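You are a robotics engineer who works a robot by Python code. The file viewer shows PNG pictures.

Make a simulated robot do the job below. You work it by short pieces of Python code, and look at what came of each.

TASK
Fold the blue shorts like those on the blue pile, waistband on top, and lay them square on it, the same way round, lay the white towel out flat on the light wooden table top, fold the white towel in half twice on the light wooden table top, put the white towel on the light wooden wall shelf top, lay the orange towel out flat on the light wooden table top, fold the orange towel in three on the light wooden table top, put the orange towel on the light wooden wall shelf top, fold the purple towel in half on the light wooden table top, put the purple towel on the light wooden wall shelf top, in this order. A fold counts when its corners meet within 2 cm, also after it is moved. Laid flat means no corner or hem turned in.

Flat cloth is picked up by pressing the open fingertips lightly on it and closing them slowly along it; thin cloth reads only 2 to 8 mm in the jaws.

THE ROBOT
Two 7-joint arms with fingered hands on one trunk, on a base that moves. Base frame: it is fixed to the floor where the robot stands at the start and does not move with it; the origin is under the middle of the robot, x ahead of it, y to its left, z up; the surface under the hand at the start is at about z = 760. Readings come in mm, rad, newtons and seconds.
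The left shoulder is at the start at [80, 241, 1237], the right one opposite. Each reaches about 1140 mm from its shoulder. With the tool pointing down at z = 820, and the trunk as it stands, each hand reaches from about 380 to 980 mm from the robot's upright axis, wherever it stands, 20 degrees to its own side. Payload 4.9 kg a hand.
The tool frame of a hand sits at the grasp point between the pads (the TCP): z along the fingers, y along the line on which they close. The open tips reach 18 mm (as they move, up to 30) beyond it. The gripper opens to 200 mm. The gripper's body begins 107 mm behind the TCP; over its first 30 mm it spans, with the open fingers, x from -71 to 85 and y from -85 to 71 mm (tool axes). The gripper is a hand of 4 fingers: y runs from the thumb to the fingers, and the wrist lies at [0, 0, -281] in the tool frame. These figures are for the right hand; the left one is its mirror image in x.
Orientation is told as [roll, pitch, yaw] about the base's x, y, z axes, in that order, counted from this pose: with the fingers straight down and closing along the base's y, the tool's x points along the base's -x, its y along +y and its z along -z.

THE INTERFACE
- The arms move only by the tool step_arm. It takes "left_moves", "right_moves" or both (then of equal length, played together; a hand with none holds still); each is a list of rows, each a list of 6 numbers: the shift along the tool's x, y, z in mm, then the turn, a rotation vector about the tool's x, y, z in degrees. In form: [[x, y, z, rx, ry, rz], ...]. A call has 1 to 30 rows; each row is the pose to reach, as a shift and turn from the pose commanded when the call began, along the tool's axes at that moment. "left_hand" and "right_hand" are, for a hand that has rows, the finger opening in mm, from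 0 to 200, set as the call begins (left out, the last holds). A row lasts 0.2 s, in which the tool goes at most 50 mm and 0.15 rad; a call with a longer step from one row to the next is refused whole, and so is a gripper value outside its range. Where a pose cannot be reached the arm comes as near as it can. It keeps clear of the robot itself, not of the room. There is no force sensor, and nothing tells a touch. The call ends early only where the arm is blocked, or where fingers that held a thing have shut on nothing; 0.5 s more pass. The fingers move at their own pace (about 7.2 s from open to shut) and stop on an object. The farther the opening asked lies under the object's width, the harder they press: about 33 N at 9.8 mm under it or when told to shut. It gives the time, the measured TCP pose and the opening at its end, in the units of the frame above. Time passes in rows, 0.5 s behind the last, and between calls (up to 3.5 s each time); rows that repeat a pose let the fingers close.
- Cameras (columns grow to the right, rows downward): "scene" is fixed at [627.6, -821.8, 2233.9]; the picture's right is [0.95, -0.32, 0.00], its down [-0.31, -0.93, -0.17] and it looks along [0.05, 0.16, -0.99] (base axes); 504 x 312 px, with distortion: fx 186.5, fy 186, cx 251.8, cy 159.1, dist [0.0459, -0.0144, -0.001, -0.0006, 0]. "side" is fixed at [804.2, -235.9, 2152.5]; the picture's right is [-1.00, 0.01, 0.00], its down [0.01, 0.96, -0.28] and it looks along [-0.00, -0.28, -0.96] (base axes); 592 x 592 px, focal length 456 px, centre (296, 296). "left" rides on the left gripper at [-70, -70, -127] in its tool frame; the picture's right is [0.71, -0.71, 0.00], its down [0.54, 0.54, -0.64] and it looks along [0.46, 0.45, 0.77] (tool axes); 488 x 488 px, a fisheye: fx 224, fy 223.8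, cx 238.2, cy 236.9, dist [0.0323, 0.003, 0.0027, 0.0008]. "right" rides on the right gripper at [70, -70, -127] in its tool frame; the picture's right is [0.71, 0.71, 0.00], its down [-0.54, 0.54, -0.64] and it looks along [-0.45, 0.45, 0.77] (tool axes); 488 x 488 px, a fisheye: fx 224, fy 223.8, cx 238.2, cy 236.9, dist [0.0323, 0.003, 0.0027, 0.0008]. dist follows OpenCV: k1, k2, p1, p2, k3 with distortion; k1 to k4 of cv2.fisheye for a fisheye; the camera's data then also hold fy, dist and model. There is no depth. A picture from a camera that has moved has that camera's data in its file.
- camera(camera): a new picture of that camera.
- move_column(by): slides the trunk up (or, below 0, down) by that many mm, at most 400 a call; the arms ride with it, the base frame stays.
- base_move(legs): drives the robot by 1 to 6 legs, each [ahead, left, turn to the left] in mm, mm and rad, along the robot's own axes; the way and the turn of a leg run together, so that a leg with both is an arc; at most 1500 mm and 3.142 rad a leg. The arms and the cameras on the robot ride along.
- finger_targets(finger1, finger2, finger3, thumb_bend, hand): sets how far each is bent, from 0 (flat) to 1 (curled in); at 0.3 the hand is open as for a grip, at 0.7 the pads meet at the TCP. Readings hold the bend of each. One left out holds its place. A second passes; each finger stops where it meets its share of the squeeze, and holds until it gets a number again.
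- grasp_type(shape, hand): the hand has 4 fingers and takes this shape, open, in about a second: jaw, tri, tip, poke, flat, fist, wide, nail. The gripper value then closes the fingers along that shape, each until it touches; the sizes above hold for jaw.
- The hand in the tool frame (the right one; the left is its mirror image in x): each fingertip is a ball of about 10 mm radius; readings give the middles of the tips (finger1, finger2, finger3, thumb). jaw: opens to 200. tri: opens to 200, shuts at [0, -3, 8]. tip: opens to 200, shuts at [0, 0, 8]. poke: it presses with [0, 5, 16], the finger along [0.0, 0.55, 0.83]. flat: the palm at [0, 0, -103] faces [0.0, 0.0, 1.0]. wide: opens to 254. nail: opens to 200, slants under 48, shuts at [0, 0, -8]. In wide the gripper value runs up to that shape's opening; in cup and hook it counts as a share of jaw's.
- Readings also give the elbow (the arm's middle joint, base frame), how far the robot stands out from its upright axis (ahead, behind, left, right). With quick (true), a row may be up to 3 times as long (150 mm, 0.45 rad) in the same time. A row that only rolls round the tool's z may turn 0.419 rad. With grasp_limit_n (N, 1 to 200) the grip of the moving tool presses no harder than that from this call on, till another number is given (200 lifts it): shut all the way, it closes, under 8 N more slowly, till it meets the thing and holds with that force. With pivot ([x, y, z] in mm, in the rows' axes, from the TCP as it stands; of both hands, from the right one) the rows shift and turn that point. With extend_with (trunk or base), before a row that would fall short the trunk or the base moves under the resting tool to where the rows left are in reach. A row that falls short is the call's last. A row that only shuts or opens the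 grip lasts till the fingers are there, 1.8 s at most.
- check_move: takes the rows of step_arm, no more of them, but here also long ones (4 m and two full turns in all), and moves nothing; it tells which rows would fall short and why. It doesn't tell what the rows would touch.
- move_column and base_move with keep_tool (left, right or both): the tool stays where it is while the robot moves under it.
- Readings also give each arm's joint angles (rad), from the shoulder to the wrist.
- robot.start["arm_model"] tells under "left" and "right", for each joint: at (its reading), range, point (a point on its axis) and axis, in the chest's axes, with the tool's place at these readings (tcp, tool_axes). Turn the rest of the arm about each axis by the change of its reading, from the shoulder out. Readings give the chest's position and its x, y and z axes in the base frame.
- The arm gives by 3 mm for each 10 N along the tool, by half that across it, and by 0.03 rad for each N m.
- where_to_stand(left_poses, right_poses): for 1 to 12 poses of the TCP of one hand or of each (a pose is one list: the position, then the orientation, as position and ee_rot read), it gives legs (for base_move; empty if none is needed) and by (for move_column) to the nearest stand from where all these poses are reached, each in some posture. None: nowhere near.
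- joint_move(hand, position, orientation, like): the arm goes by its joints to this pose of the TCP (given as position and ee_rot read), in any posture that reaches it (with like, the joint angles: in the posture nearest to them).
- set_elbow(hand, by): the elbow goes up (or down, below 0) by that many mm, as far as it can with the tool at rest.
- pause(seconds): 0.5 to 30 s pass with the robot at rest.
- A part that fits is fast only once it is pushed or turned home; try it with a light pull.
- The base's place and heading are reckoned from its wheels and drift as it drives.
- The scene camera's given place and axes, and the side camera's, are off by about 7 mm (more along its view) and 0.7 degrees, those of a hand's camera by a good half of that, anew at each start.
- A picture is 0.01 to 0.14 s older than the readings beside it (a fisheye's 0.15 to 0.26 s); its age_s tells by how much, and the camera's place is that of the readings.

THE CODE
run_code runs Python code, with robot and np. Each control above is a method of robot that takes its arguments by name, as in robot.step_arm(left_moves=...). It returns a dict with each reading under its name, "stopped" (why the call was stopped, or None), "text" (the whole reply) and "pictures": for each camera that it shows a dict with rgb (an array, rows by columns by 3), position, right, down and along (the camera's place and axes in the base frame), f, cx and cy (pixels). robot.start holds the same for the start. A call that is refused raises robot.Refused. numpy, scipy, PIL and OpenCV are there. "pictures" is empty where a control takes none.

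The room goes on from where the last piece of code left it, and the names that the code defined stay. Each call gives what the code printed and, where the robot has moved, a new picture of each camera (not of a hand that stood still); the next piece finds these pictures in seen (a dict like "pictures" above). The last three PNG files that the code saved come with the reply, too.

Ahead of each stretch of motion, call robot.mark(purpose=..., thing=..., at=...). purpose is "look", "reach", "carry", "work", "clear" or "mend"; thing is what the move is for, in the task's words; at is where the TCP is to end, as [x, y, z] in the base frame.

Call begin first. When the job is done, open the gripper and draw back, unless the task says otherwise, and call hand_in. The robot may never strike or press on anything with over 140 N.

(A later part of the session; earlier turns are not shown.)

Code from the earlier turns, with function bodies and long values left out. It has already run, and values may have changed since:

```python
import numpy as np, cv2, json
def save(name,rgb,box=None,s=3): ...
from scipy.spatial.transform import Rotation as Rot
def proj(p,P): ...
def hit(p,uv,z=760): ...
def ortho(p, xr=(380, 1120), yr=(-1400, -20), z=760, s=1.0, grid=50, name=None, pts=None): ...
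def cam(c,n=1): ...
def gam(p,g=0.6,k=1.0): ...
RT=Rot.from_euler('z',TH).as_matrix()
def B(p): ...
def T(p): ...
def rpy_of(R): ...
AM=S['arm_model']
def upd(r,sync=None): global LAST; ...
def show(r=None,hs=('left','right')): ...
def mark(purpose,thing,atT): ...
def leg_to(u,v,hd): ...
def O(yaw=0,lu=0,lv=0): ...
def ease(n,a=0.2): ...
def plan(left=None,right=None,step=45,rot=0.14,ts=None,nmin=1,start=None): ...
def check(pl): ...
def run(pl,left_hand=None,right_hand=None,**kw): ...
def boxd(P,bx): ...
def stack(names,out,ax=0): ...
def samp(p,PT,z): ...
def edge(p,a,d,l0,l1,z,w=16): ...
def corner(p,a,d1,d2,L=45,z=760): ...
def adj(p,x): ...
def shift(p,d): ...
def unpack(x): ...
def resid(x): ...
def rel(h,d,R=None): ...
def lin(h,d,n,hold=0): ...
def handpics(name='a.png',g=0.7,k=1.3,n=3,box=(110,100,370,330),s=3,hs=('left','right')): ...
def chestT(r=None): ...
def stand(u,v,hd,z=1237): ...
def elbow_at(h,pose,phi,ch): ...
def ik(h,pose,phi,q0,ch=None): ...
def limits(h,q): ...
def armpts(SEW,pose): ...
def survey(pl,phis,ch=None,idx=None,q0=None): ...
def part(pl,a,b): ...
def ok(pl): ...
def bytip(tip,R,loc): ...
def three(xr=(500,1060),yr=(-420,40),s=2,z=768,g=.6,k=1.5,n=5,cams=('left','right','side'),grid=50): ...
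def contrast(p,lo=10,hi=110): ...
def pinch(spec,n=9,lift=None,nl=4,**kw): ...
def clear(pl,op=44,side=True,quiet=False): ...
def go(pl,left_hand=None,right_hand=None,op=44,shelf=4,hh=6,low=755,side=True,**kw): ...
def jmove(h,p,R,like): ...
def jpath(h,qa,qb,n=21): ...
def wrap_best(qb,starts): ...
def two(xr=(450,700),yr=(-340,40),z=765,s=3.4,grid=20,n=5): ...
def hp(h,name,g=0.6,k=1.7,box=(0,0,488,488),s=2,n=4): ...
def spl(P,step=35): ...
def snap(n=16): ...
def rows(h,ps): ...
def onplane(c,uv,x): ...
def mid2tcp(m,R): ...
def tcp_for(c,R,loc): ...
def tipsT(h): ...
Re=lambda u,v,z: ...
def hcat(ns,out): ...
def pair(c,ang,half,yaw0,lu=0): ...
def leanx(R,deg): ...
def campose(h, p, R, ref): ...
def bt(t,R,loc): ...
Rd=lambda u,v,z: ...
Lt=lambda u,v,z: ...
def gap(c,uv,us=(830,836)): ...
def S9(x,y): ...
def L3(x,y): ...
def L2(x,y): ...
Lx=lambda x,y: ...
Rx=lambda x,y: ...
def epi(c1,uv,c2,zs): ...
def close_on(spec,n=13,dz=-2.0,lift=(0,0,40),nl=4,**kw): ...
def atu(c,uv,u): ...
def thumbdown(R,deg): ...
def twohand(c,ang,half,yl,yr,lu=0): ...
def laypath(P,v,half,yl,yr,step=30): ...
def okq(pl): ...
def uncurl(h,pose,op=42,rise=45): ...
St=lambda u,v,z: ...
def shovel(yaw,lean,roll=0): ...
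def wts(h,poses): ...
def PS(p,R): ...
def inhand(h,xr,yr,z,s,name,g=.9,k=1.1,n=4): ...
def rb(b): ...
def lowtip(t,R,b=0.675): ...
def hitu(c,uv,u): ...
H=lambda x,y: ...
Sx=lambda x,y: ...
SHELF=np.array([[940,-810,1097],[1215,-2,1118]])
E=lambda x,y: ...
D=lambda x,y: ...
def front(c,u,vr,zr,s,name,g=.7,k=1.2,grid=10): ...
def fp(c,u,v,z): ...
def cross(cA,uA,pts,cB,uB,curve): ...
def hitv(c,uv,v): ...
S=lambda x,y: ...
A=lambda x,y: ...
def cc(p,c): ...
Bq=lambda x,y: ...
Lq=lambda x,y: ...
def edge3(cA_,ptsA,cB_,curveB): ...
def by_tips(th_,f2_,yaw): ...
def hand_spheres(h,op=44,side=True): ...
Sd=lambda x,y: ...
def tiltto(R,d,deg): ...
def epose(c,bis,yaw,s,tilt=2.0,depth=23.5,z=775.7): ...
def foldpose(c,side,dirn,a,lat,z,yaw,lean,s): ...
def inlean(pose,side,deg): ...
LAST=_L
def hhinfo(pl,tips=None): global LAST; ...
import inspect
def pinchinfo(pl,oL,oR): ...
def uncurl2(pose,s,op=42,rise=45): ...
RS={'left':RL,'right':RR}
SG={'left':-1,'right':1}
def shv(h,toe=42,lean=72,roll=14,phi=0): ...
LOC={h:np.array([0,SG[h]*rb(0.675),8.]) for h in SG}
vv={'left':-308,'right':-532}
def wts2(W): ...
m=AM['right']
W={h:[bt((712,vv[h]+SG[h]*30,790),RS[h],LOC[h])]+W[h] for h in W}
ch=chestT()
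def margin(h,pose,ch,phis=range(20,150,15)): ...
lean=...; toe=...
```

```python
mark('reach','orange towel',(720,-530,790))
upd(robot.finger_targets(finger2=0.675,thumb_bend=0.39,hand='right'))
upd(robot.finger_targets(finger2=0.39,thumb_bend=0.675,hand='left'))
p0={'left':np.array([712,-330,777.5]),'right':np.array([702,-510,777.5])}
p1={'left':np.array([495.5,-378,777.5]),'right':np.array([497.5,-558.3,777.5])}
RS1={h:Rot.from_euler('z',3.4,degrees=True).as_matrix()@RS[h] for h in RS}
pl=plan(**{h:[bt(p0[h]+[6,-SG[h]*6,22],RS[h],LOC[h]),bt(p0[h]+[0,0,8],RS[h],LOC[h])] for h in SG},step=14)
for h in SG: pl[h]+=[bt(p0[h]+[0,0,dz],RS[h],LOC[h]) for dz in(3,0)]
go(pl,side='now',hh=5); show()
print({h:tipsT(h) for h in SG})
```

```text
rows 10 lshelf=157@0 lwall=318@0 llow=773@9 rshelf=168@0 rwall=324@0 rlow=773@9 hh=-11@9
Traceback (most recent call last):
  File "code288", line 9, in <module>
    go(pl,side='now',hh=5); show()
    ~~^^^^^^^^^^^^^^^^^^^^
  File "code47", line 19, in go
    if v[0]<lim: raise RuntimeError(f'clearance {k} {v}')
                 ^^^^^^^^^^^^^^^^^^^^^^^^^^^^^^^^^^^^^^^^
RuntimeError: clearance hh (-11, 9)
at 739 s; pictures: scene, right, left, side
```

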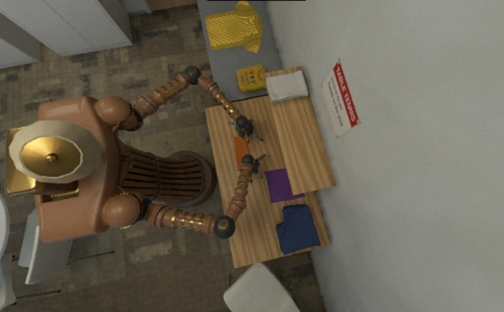

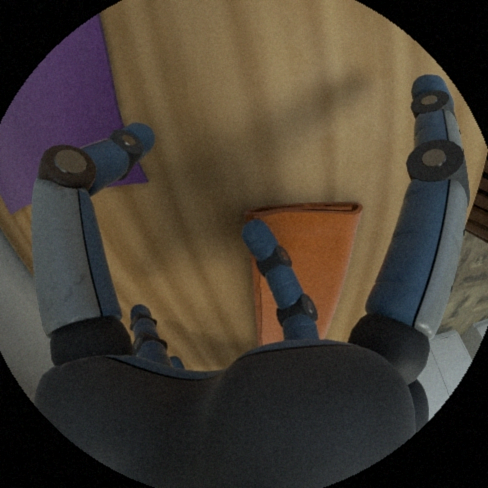

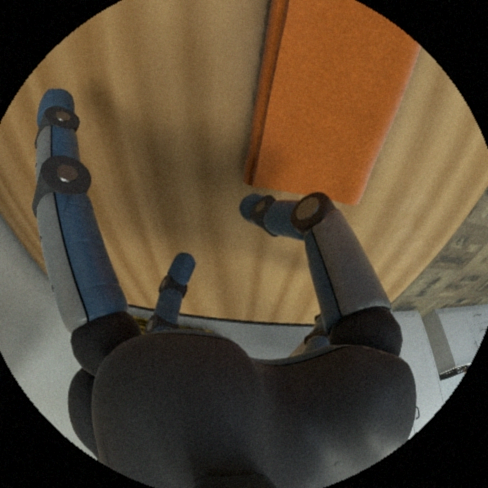

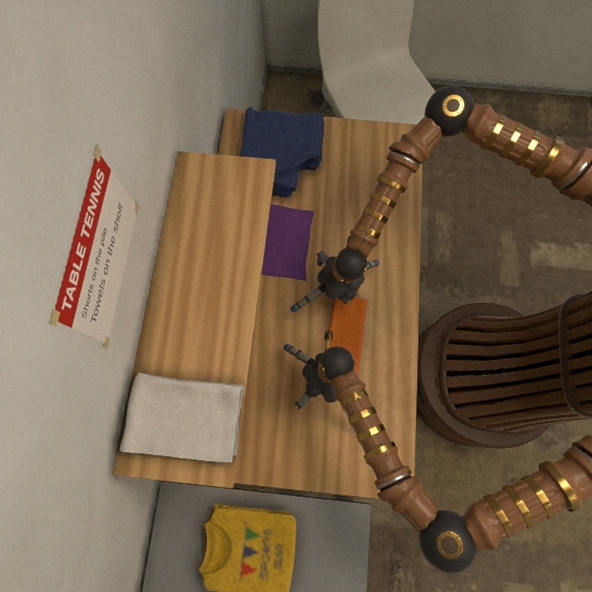

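```python
p0={'left':np.array([713,-312,777.5]),'right':np.array([701.5,-528,777.5])}
p1={'left':np.array([495.5,-360,777.5]),'right':np.array([498,-576.3,777.5])}
pl=plan(**{h:[bt(p0[h]+[6,-SG[h]*3,22],RS[h],LOC[h]),bt(p0[h]+[0,0,8],RS[h],LOC[h])] for h in SG},step=14)
for h in SG: pl[h]+=[bt(p0[h]+[0,0,dz],RS[h],LOC[h]) for dz in(3,0)]
go(pl,side='now',hh=5); show()
print({h:tipsT(h) for h in SG})
pl=plan(**{h:[bt(p1[h],RS1[h],LOC[h])] for h in SG},step=14); clear(pl,side='now'); check(pl)
```

```text
rows 9 lshelf=158@0 lwall=320@0 llow=773@8 rshelf=169@0 rwall=326@0 rlow=773@8 hh=24@6
t 740.8 base T [  55. -468.] 0.0 chest z 1238.8
left: T [ 722.8 -301.4  788.4] rpy [  6.7   0.  -40.9] open 132.8 elbow [ 495.   29. 1145.] q [ 0.7   1.38 -1.78  1.81  1.22 -1.46  2.02] err [-0.1 -0.9  1. ]
   tips [[-146.1, 0.1, -12.7], [-0.1, 86.3, 7.9], [146.3, -0.6, -11.9], [-0.1, -16.1, 7.9]] [0.0, 0.39, 0.0, 0.67]
right: T [ 710.3 -538.5  788.2] rpy [-7.  0. 37.] open 156.5 elbow [ 557. -857. 1260.] q [ 0.44  1.66 -2.04  1.78 -1.69  1.17  2.3 ] err [-0.4  1.6  0.8]
   tips [[146.1, 0.0, -12.8], [-0.5, 15.5, 6.5], [-146.5, -0.1, -12.6], [-0.6, -87.3, 7.9]] [0.0, 0.68, 0.0, 0.41]
{'left': array([[ 832.4, -398.1,  801. ],
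       [ 779.7, -236. ,  790.6],
       [ 611. , -207.1,  800.1],
       [ 713.1, -312.9,  778.7]]), 'right': array([[ 592.6, -625.1,  800.9],
       [ 701.9, -526.5,  779.9],
       [ 826.5, -449.3,  800.7],
       [ 763.4, -608.1,  791. ]])}
rows 19 lshelf=203@0 lwall=362@0 llow=774@18 rshelf=213@0 rwall=367@0 rlow=775@0 hh=24@18
every row is in reach
left fingertips at the last pose, as now bent (base frame): [[570.0, -501.0, 800.0], [526.0, -336.0, 790.0], [360.0, -300.0, 799.0], [455.0, -410.0, 777.0]]
right fingertips at the last pose, as now bent (base frame): [[322.0, -718.0, 800.0], [435.0, -624.0, 778.0], [563.0, -553.0, 800.0], [492.0, -709.0, 790.0]]
at 741 s; pictures: scene, right, left, side
```

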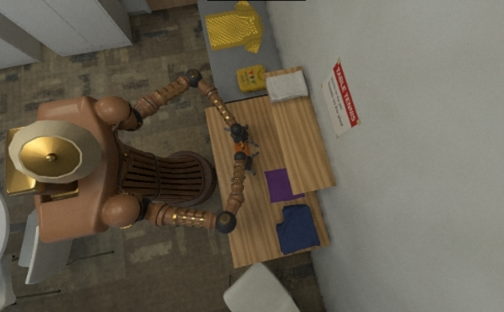

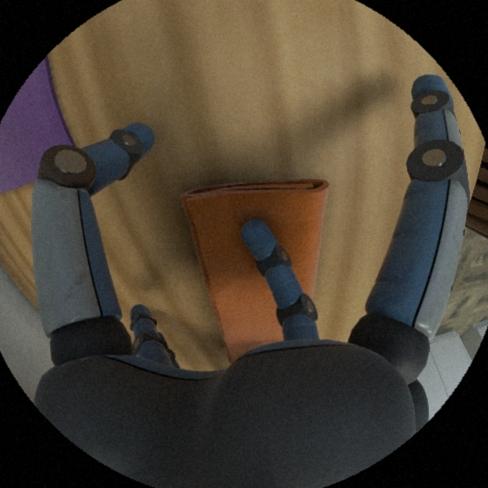

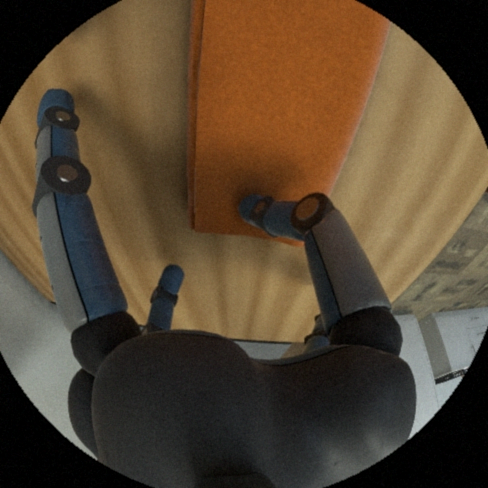

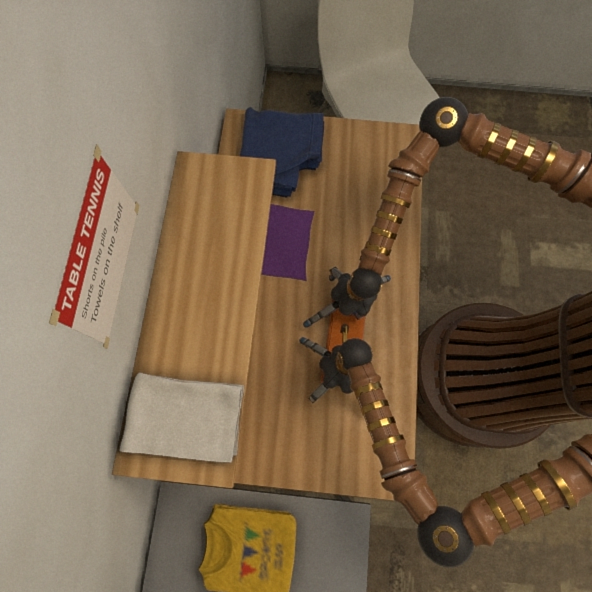

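```python
pl=plan(**{h:[bt(p0[h]*0.95+p1[h]*0.05+[0,0,-1],RS[h],LOC[h]),bt(p1[h]+[0,0,-1],RS1[h],LOC[h])] for h in SG},step=15)
mark('carry','orange towel',pl['right'][-1][0])
go(pl,side='now',hh=5); show()
pl_=cam('left',8); pr=cam('right',8); cl=cc(pl_,'left'); cr=cc(pr,'right')
save('a.png',gam(pr,.6,1.3)['rgb'],(165,150,365,330),5)
S1=snap(10); ortho(gam(S1,.8,1.2),xr=(400,600),yr=(-660,-280),s=2.6,z=768,grid=20,name='b.png')
ortho(gam(cl,.7,1.2),xr=(400,600),yr=(-560,-280),s=3.5,z=770,grid=20,name='c.png')
```

```text
rows 18 lshelf=203@0 lwall=362@0 llow=773@17 rshelf=213@0 rwall=368@0 rlow=774@1 hh=23@6
t 744.9 base T [  55. -468.] 0.0 chest z 1239.4
left: T [ 506.5 -348.1  787.4] rpy [  6.9  -0.1 -37.8] open 132.5 elbow [ 476.   39. 1108.] q [ 0.74  1.31 -1.92  2.33  1.07 -1.61  2.56] err [ 1.7 -0.1  1. ]
   tips [[-146.1, 0.1, -12.7], [-0.1, 86.3, 7.9], [146.3, -0.6, -11.9], [0.6, -14.6, 7.2]] [0.0, 0.39, 0.0, 0.67]
right: T [ 508.1 -585.7  786.9] rpy [-6.9  0.  40.2] open 156.5 elbow [ 528. -919. 1269.] q [ 0.59  1.69 -2.13  2.34 -1.96  1.2   2.7 ] err [0.3 2.1 0.5]
   tips [[146.1, 0.0, -12.8], [-1.0, 14.9, 7.5], [-146.5, -0.1, -12.6], [-0.6, -87.3, 7.9]] [0.0, 0.69, 0.0, 0.41]
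at 745 s; pictures: scene, right, left, side, a.png, b.png, c.png
```

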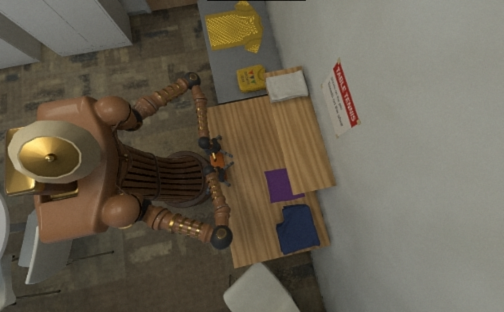

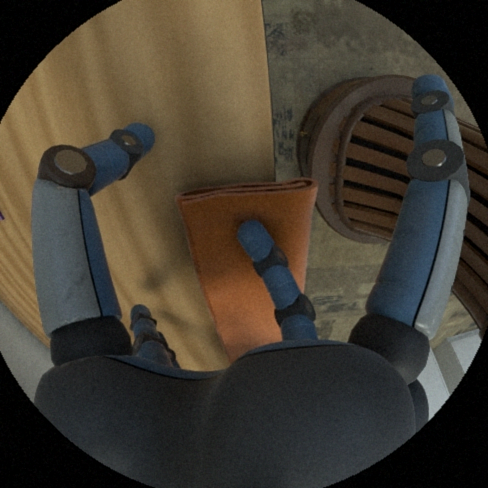

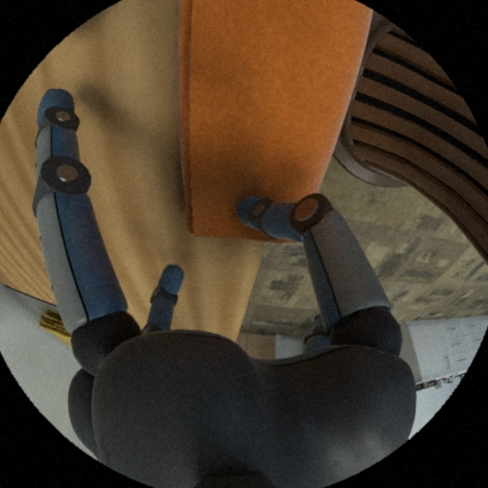

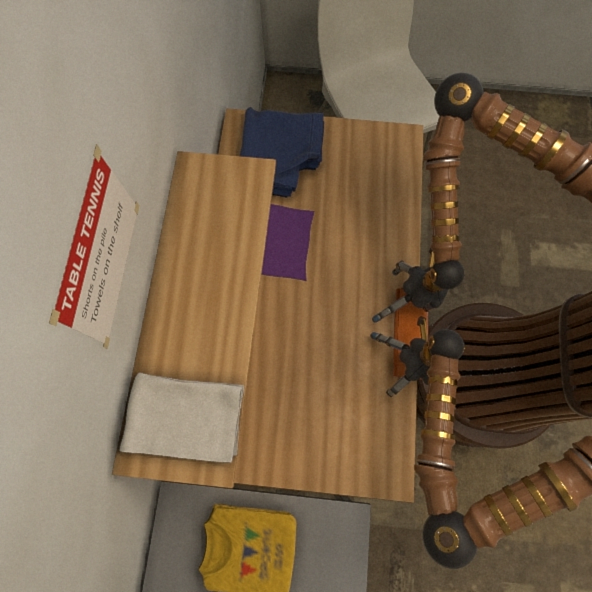

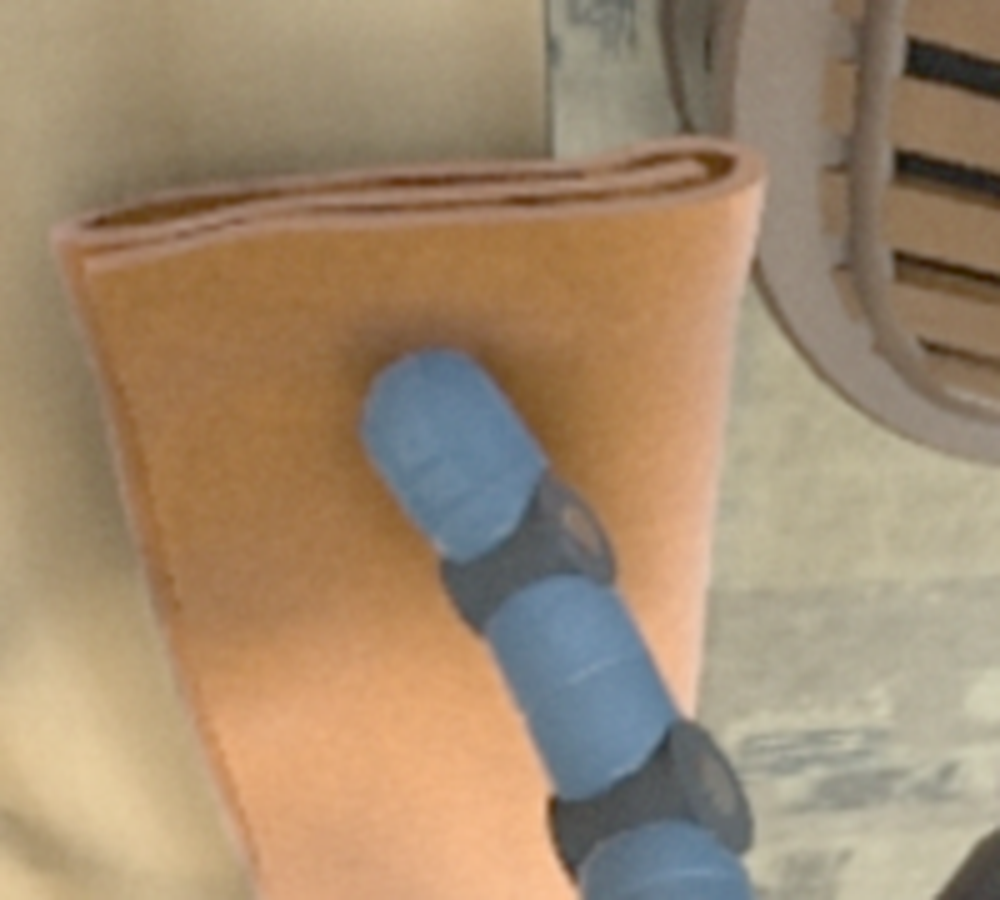

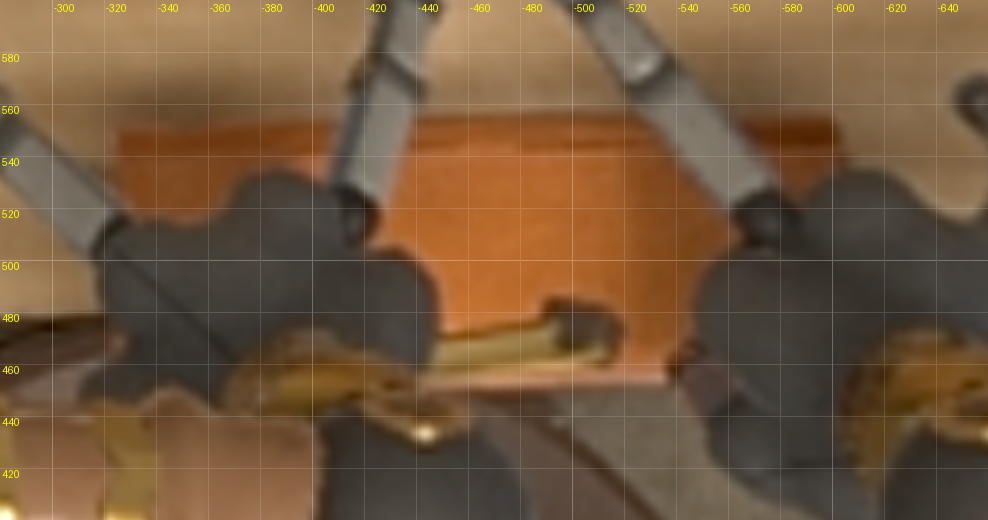

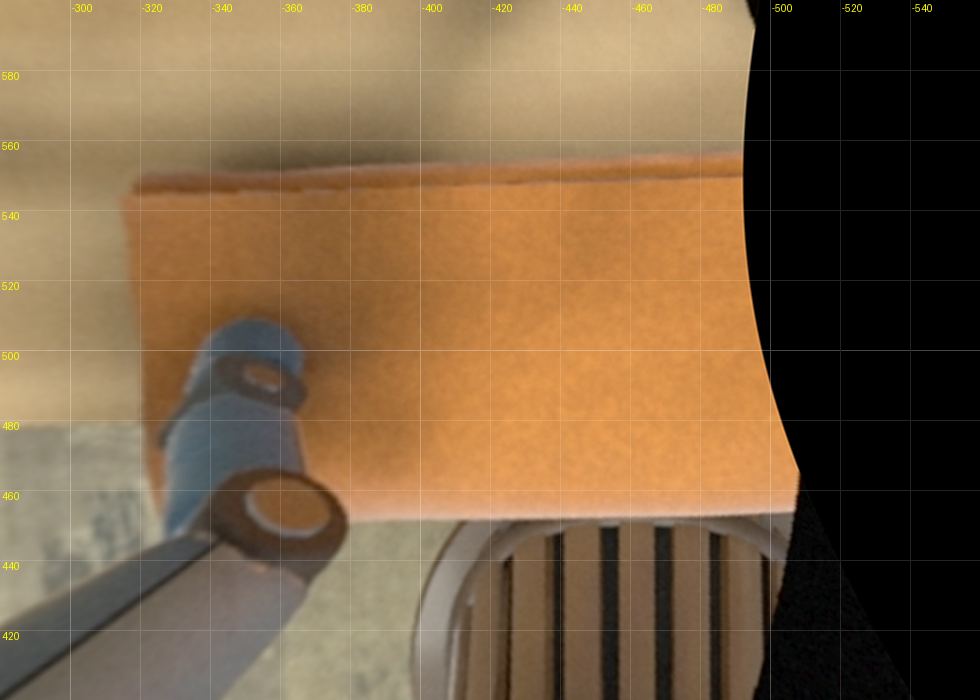

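```python
for nm,px in (('far apex',(52,235)),('top corner',(87,266)),('table edge/bottom',(553,160)),('spine apex',(765,172)),('bottom of spine',(700,137)),('inner flap end',(703,168))):
    uv=(165+px[0]/5,150+px[1]/5); print(nm,hitv(cr,uv,-606).round(1))
print('edge',hit(cr,(165+549/5,150+60/5),760).round(1),hit(cr,(266,20),760).round(1),cr['position'])
print('edge L',hit(cl,(263,246),760).round(1),hit(cl,(240,325),760).round(1),cl['position'])
```

```text
far apex [ 552.2 -606.   778.6]
top corner [ 543.2 -606.   789.7]
table edge/bottom [ 479.6 -606.   760. ]
spine apex [ 448.5 -606.   765.8]
bottom of spine [ 455.6 -606.   751. ]
inner flap end [ 457.6 -606.   764.2]
edge [ 480.  -621.7  760. ] [ 480.8 -720.6  760. ] [ 489.37743508 -668.53602586  918.83732122]
edge L [ 477.6 -303.6  760. ] [ 473.9 -102.   760. ] [ 509.78716036 -461.93208914  909.64893007]
at 745 s; pictures: none, as the robot has not moved
```

```python
p2={h:p1[h]+[-6,0,-1] for h in SG}
pl={h:[bt(p1[h]+[-3,0,-1],RS1[h],LOC[h]),bt(p2[h],RS1[h],LOC[h]),bt(p2[h]+[0,0,2],RS1[h],LOC[h]),bt(p2[h]+[0,0,12],RS1[h],LOC[h]),bt(p2[h]+[0,-SG[h]*4,30],RS1[h],LOC[h])] for h in SG}
go(pl,side='now',hh=5)
mark('reach','orange towel',(455,-580,770))
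upd(robot.base_move(legs=[leg_to(-115,-468,0)],keep_tool='both'),['left','right']); show()
pl_=cam('left',8); pr=cam('right',8); cl=cc(pl_,'left'); cr=cc(pr,'right')
ortho(gam(cr,.7,1.2),xr=(410,590),yr=(-680,-500),s=5,z=760,grid=10,name='a.png')
ortho(gam(cl,.7,1.2),xr=(410,590),yr=(-440,-260),s=5,z=760,grid=10,name='b.png')
save('c.png',gam(pr,.6,1.3)['rgb'],(165,150,365,330),5)
```

```text
rows 5 lshelf=404@4 lwall=573@0 llow=773@0 rshelf=401@4 rwall=575@0 rlow=773@0 hh=24@3
t 750.6 base T [-112. -464.] 0.2 chest z 1238.9
left: T [ 501.  -343.2  815.7] rpy [  6.9   0.  -37.3] open 133.1 elbow [ 334.   17. 1145.] q [ 0.66  1.38 -1.75  1.96  1.22 -1.56  2.24] err [0. 0. 0.]
   tips [[-146.1, 0.1, -12.7], [-0.1, 86.3, 7.9], [146.3, -0.6, -11.9], [-0.1, -17.3, 8.2]] [0.0, 0.39, 0.0, 0.67]
right: T [ 503.1 -589.5  815.4] rpy [-7.   0.2 40.3] open 156.5 elbow [ 362. -912. 1291.] q [ 0.57  1.73 -2.03  1.97 -1.71  1.16  2.28] err [0. 0. 0.]
   tips [[146.1, 0.0, -12.8], [-0.3, 16.8, 8.4], [-146.5, -0.1, -12.6], [-0.6, -87.3, 7.9]] [0.0, 0.67, 0.0, 0.41]
at 751 s; pictures: scene, right, left, side, a.png, b.png, c.png
```

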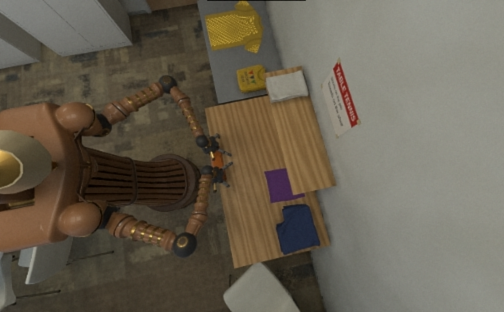

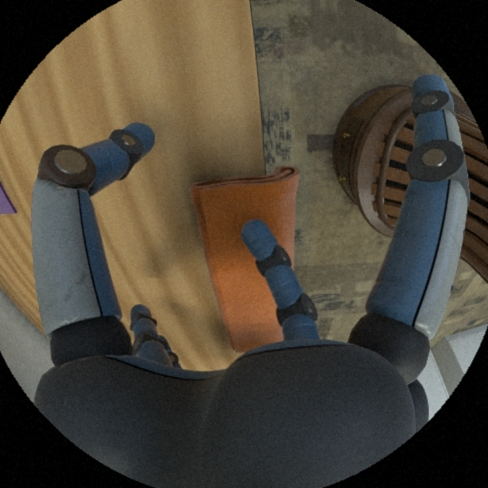

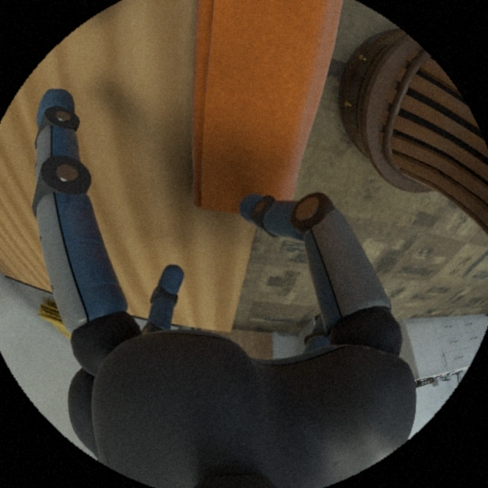

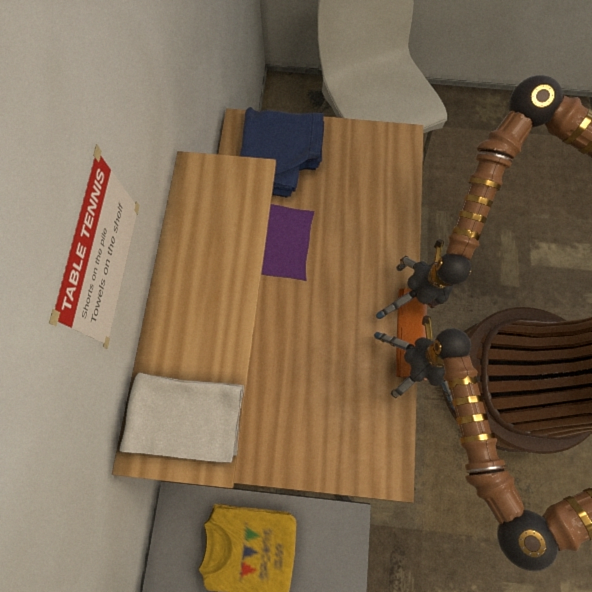

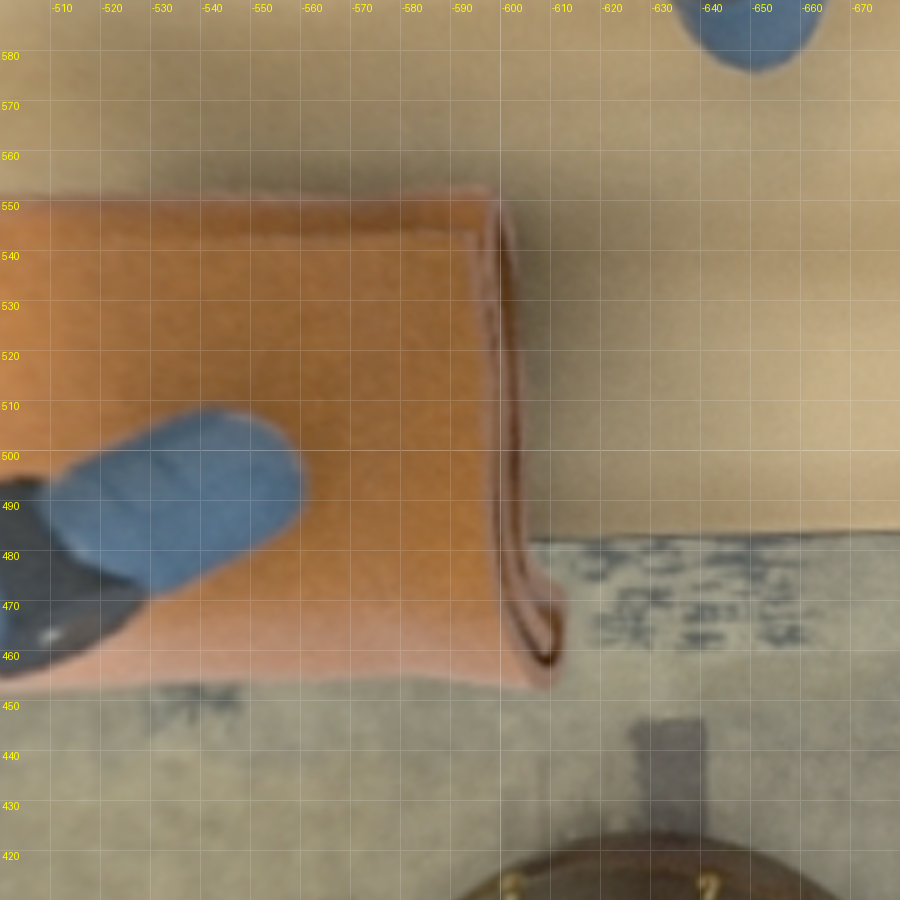

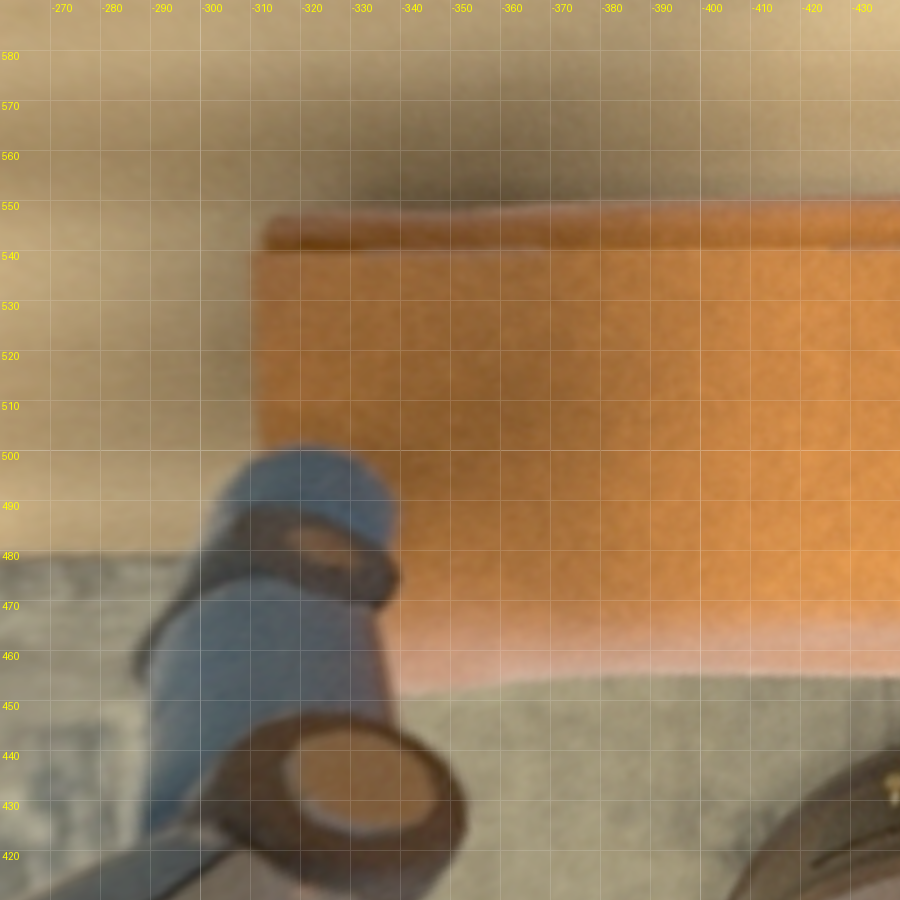

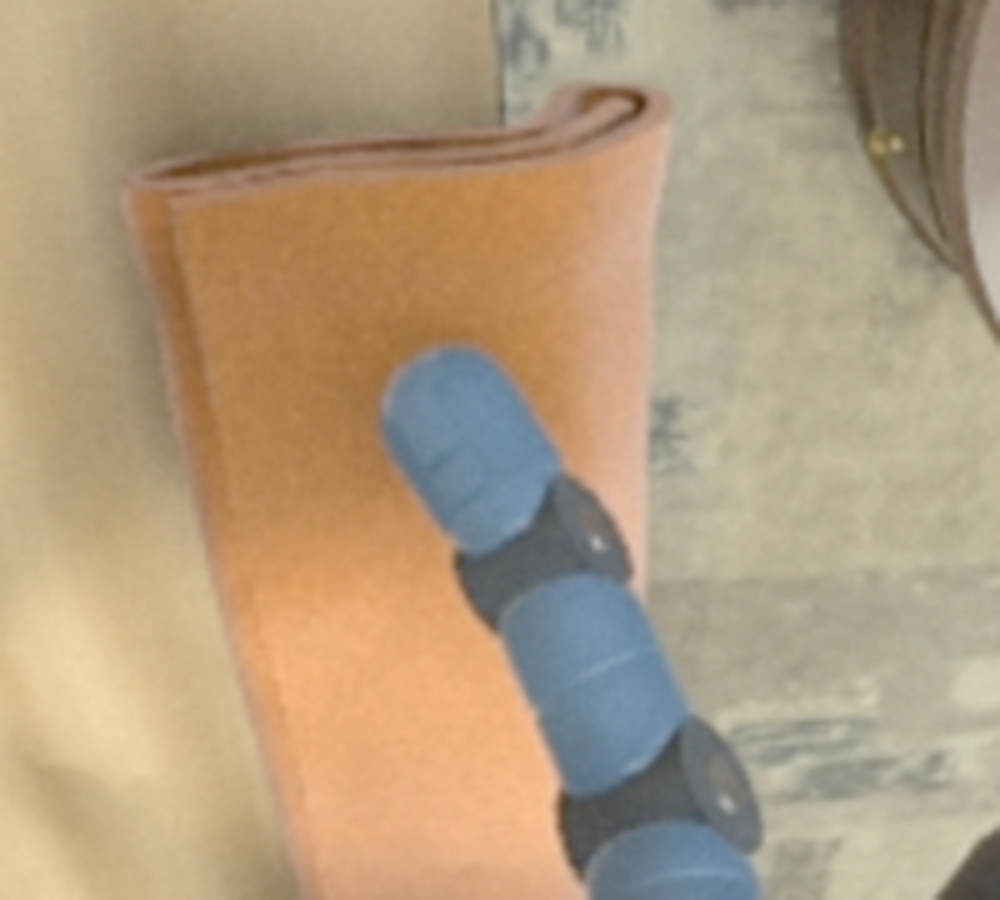

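```python
for nm,px in (('far apex',(125,185)),('top corner',(172,203)),('table edge/bottom',(502,126)),('spine outer',(670,108)),('bottom',(615,85)),('inner face',(556,92))):
    uv=(165+px[0]/5,150+px[1]/5); print(nm,hitv(cr,uv,-601).round(1))
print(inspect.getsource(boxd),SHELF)
def tclear(pl,tips=None,box=((480,-1240,740),(1190,10,760)),skip=()):
    global LAST
    _L=LAST; LAST=dict(LAST)
    if tips:
        for h in tips: LAST[h+'_fingertips']=tips[h]
    out={}
    for h in pl:
        s=hand_spheres(h,0,'now'); o=[]
        for p,R in pl[h]:
            d=boxd(p+s[:,:3]@R.T,np.array(box,float))-s[:,3]
            for k in skip: d[k]=999
            o.append((round(d.min()),int(d.argmin())))
        out[h]=o
    LAST=_L; return out
vv={'left':-347,'right':-574}; ue={'left':479.3,'right':482}
def twist(h,f,lean):
    s=SG[h]; yaw=40+f*92 if h=='right' else 320-f*92
    return tiltto(O(yaw),[0.4,s,0],lean)
W={h:[bt((462,vv[h]-SG[h]*42,812),twist(h,.3,10),LOC[h]),bt((425,vv[h]-SG[h]*58,790),twist(h,.68,32),LOC[h]),bt((412,vv[h]-SG[h]*42,748),shv(h,42,58,14),LOC[h]),bt((428,vv[h]-SG[h]*20,719),shv(h,42,70,20),LOC[h])] for h in SG}
pl=plan(**W,step=30,rot=0.145)
print(tclear(pl)); print(tclear(pl,box=((450,-602,730),(553,-318,778)))); print([x[0] for x in hhinfo(pl)]); check(pl)
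```

```text
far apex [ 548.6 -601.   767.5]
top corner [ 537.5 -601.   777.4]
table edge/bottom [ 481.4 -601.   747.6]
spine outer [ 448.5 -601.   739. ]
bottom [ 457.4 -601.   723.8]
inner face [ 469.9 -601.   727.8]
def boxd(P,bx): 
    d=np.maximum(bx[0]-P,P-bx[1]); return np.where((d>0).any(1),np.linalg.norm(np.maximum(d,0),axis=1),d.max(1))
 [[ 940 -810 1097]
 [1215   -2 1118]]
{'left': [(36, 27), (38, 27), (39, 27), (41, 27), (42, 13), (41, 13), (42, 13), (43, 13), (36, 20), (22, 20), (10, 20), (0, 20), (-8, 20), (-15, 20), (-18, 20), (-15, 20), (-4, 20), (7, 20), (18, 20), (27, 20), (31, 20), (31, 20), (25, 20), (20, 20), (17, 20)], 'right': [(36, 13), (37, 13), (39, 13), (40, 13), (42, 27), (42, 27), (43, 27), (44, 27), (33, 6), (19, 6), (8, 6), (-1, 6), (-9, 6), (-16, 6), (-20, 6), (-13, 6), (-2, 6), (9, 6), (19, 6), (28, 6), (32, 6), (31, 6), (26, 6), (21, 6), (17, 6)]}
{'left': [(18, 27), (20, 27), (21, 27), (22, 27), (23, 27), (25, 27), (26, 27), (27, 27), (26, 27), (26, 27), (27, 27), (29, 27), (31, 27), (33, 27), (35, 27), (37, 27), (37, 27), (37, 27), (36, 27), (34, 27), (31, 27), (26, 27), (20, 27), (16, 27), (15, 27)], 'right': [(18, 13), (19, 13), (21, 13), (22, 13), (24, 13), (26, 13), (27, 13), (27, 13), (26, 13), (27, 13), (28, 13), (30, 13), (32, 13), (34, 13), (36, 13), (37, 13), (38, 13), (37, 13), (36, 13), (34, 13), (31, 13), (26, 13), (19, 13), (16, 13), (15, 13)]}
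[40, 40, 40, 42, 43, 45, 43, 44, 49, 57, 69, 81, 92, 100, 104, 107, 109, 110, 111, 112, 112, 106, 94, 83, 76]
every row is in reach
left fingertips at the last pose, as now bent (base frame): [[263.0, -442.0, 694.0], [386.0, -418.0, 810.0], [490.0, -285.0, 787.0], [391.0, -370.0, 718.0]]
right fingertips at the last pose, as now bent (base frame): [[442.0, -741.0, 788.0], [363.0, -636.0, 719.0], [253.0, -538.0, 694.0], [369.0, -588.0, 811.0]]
at 751 s; pictures: scene, side
```

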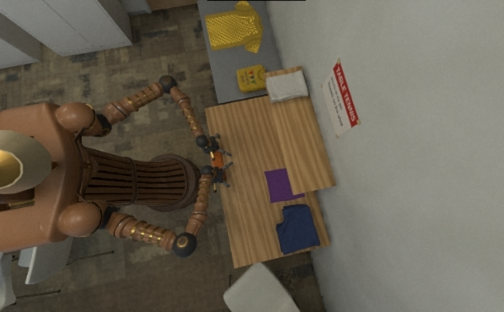

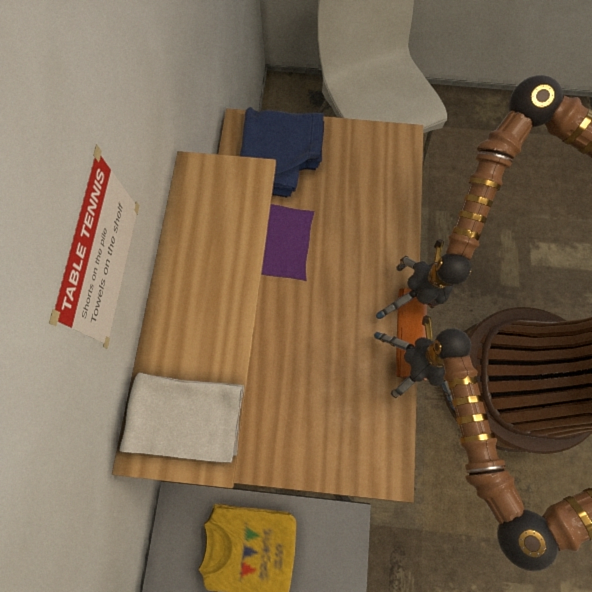

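```python
vv={'left':-352,'right':-578}
W={h:[bt((466,vv[h]-SG[h]*36,812),shv(h,-22,9,0),LOC[h]),bt((432,vv[h]-SG[h]*54,795),shv(h,12,30,6),LOC[h]),bt((416,vv[h]-SG[h]*42,752),shv(h,35,56,15),LOC[h]),bt((432,vv[h]-SG[h]*20,720),shv(h,42,70,21),LOC[h])] for h in SG}
pl=plan(**W,step=30,rot=0.145)
a=tclear(pl); b=tclear(pl,box=((450,-606,735),(553,-323,778))); print([min(a[h]) for h in a],[min(b[h]) for h in b],min(hhinfo(pl)))
assert min(min(a[h])[0] for h in a)>10 and min(min(b[h])[0] for h in b)>6
go(pl,side='now',hh=10,low=650); show()
pl_=cam('left',8); pr=cam('right',8); cl=cc(pl_,'left'); cr=cc(pr,'right')
save('a.png',gam(pl_,.6,1.3)['rgb'],(90,90,390,390),3.2)
save('b.png',gam(pr,.6,1.3)['rgb'],(90,90,390,390),3.2)
```

```text
[(20, 20), (21, 6)] [(14, 27), (13, 13)] (9, 6, 20)
rows 21 lshelf=403@0 lwall=579@0 llow=681@20 rshelf=402@0 rwall=582@0 rlow=688@20 hh=9@7
Traceback (most recent call last):
  File "code294", line 6, in <module>
    go(pl,side='now',hh=10,low=650); show()
    ~~^^^^^^^^^^^^^^^^^^^^^^^^^^^^^
  File "code47", line 19, in go
    if v[0]<lim: raise RuntimeError(f'clearance {k} {v}')
                 ^^^^^^^^^^^^^^^^^^^^^^^^^^^^^^^^^^^^^^^^
RuntimeError: clearance hh (9, 7)
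at 751 s; pictures: none, as the robot has not moved
```

```python
W={h:[bt((466,vv[h]-SG[h]*44,812),shv(h,-22,9,0),LOC[h]),bt((432,vv[h]-SG[h]*60,795),shv(h,12,30,6),LOC[h]),bt((416,vv[h]-SG[h]*44,752),shv(h,35,56,15),LOC[h]),bt((432,vv[h]-SG[h]*20,720),shv(h,42,70,21),LOC[h])] for h in SG}
pl=plan(**W,step=30,rot=0.145)
a=tclear(pl); b=tclear(pl,box=((450,-606,735),(553,-323,778))); print([min(a[h]) for h in a],[min(b[h]) for h in b],min(hhinfo(pl)))
assert min(min(a[h])[0] for h in a)>10 and min(min(b[h])[0] for h in b)>6
go(pl,side='now',hh=10,low=650); show()
pl_=cam('left',8); pr=cam('right',8); cl=cc(pl_,'left'); cr=cc(pr,'right')
save('a.png',gam(pl_,.6,1.3)['rgb'],(90,90,390,390),3.2)
save('b.png',gam(pr,.6,1.3)['rgb'],(90,90,390,390),3.2)
```

```text
[(20, 20), (21, 6)] [(14, 27), (13, 13)] (22, 6, 20)
rows 21 lshelf=403@0 lwall=579@0 llow=681@20 rshelf=402@0 rwall=582@0 rlow=688@20 hh=22@7
t 755.8 base T [-112. -464.] 0.2 chest z 1238.3
left: T [ 426.6 -335.3  737. ] rpy [  68.7   19.8 -139.6] open 133.1 elbow [  17.  157. 1001.] q [ 1.5   1.08 -2.46  2.14 -0.85 -0.29  1.21] err [ 0.2 -0.6  0. ]
   tips [[-146.1, 0.1, -12.7], [-0.1, 86.3, 7.9], [146.3, -0.6, -11.9], [-0.1, -17.3, 8.2]] [0.0, 0.39, 0.0, 0.67]
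right: T [ 425.9 -595.3  737.4] rpy [-68.7  19.5 139.4] open 156.5 elbow [  -75. -1036.   939.] q [ 1.78  0.91 -2.43  2.14 -2.79  0.18 -0.16] err [-0.5 -0.1  0.4]
   tips [[146.5, -0.4, -13.8], [-0.3, 16.8, 8.4], [-146.5, -0.1, -12.6], [-0.6, -87.3, 7.9]] [0.0, 0.67, 0.0, 0.41]
at 756 s; pictures: scene, right, left, side, a.png, b.png
```

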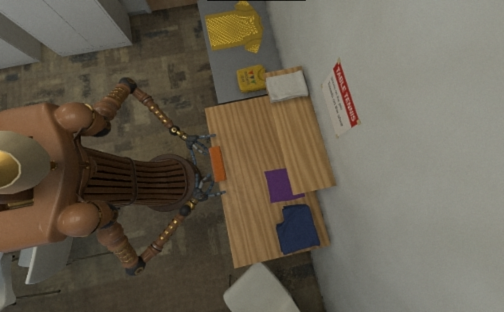

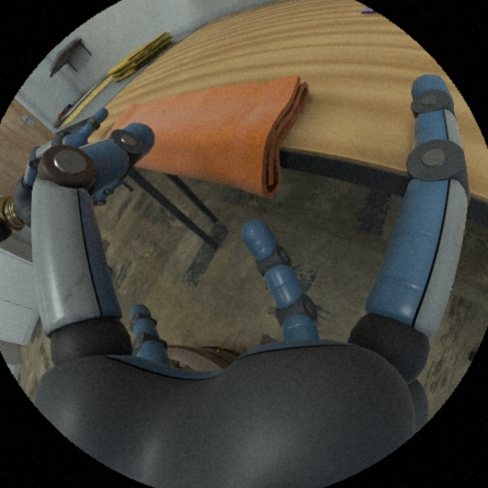

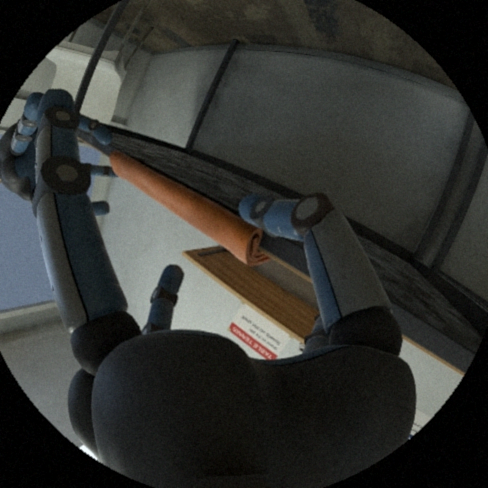

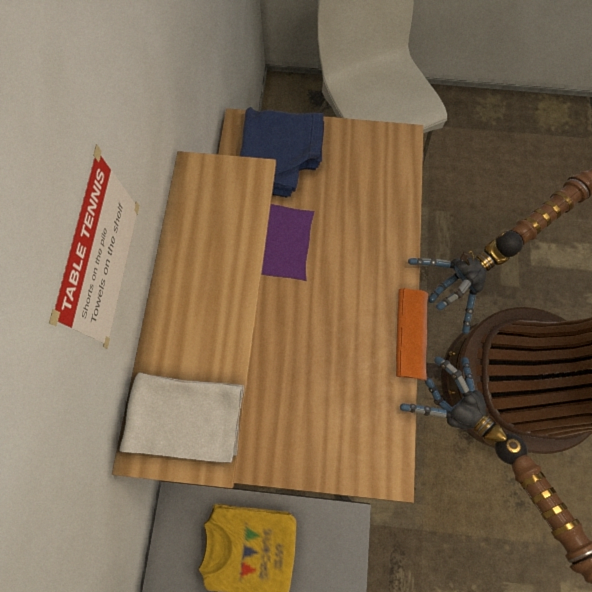

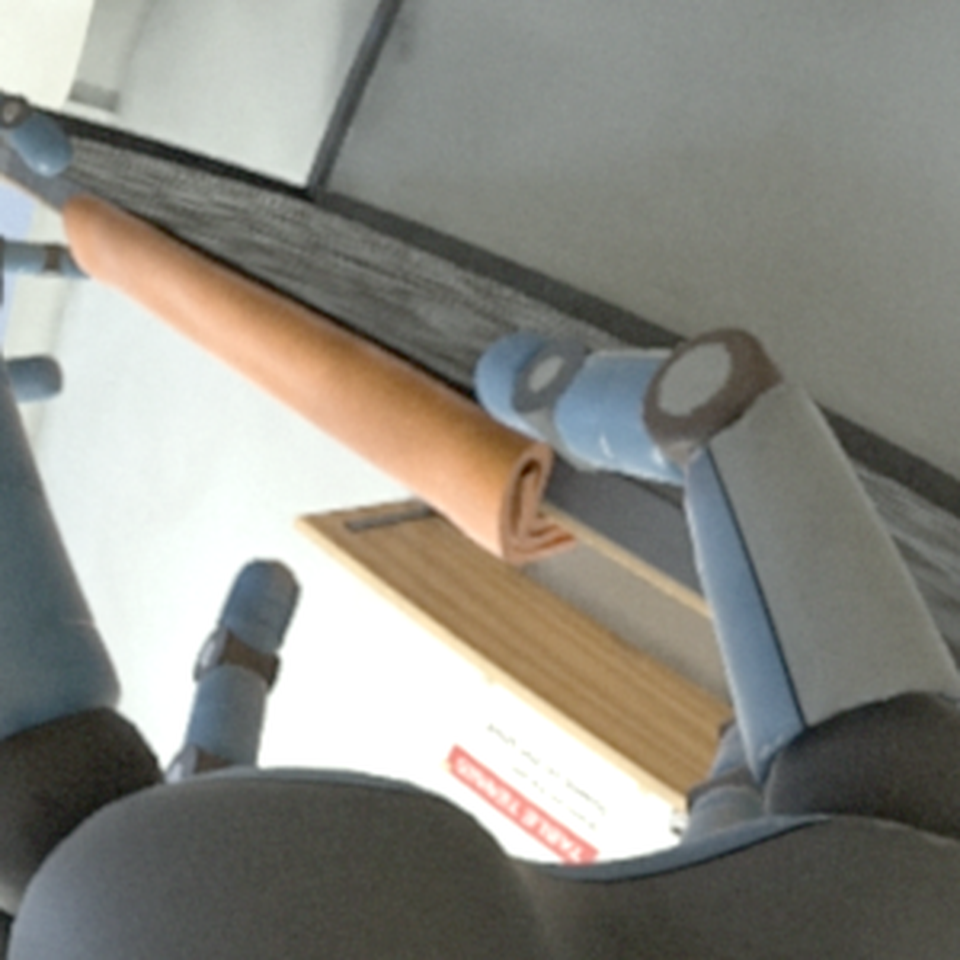

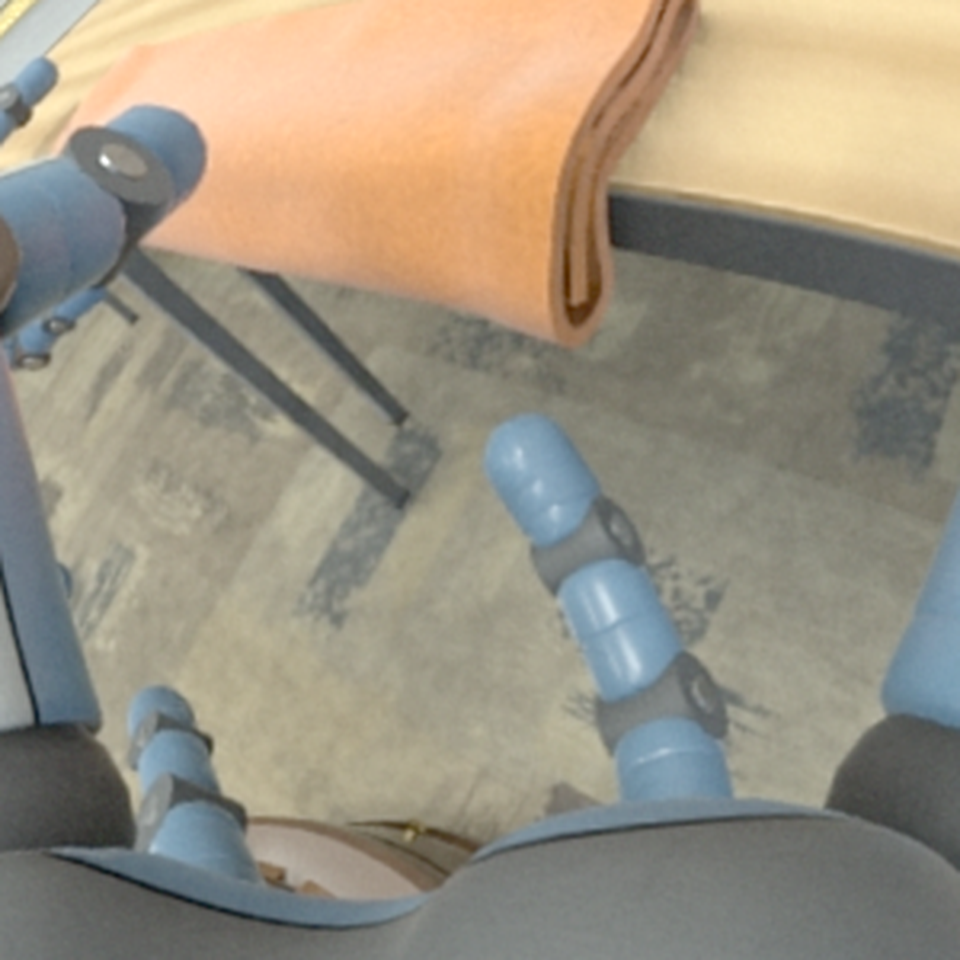

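```python
P_=lambda x,y:(90+x/3.2,90+y/3.2)
print(cr['position'],cl['position'])
print('R top edge',hit(cr,P_(612,190),760).round(1),hit(cr,P_(900,240),760).round(1),'bottom edge',hit(cr,P_(612,247),740).round(1))
for nm,px in (('edge',(610,190)),('lowest',(570,345)),('inner',(610,295)),('outer',(552,290)),('flap end',(578,300))): print(nm,hitv(cr,P_(*px),-605.5))
print('L top edge',hit(cl,P_(700,612),760).round(1),hit(cl,P_(560,520),760).round(1),'bottom',hit(cl,P_(680,545),740).round(1))
for nm,px in (('edge',(545,510)),('lowest',(540,445)),('inner',(553,470)),('outer',(505,490))): print(nm,hitv(cl,P_(*px),-325))
print(tipsT('left'),tipsT('right'))
```

```text
[ 386.65074307 -684.31467239  860.76109428] [ 282.34497621 -261.94487707  693.90733253]
R top edge [ 478.5 -611.3  760. ] [ 480.8 -670.1  760. ] bottom edge [ 478.9 -605.4  740. ]
edge [ 485.1 -605.5  752.7]
lowest [ 453.6 -605.5  734.4]
inner [ 472.  -605.5  730.1]
outer [ 456.  -605.5  751.4]
flap end [ 461.6 -605.5  741. ]
L top edge [ 475.  -274.3  760. ] [ 479.7 -324.6  760. ] bottom [ 451.5 -285.2  740. ]
edge [ 464.3 -325.   754.6]
lowest [ 440.3 -325.   733.1]
inner [ 456.2 -325.   741.2]
outer [ 431.9 -325.   744.8]
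[[ 313.  -416.5  692. ]
 [ 431.6 -381.9  809.9]
 [ 523.2 -238.4  790. ]
 [ 432.3 -332.3  719. ]] [[ 521.1 -693.6  791.3]
 [ 431.5 -597.9  719.7]
 [ 312.2 -513.3  692.9]
 [ 431.  -548.2  811.2]]
at 756 s; pictures: none, as the robot has not moved
```

```python
S1=snap(12)
pts=[hit(S1,proj(S1,t),765) for h in SG for t in tipsT(h)]
ortho(gam(S1,.8,1.2),xr=(380,580),yr=(-730,-210),s=2.0,z=765,grid=20,name='a.png',pts=pts)
ortho(gam(S1,.8,1.2),xr=(400,570),yr=(-400,-220),s=5,z=765,grid=10,name='b.png',pts=pts)
```

```text
at 756 s; pictures: a.png, b.png
```

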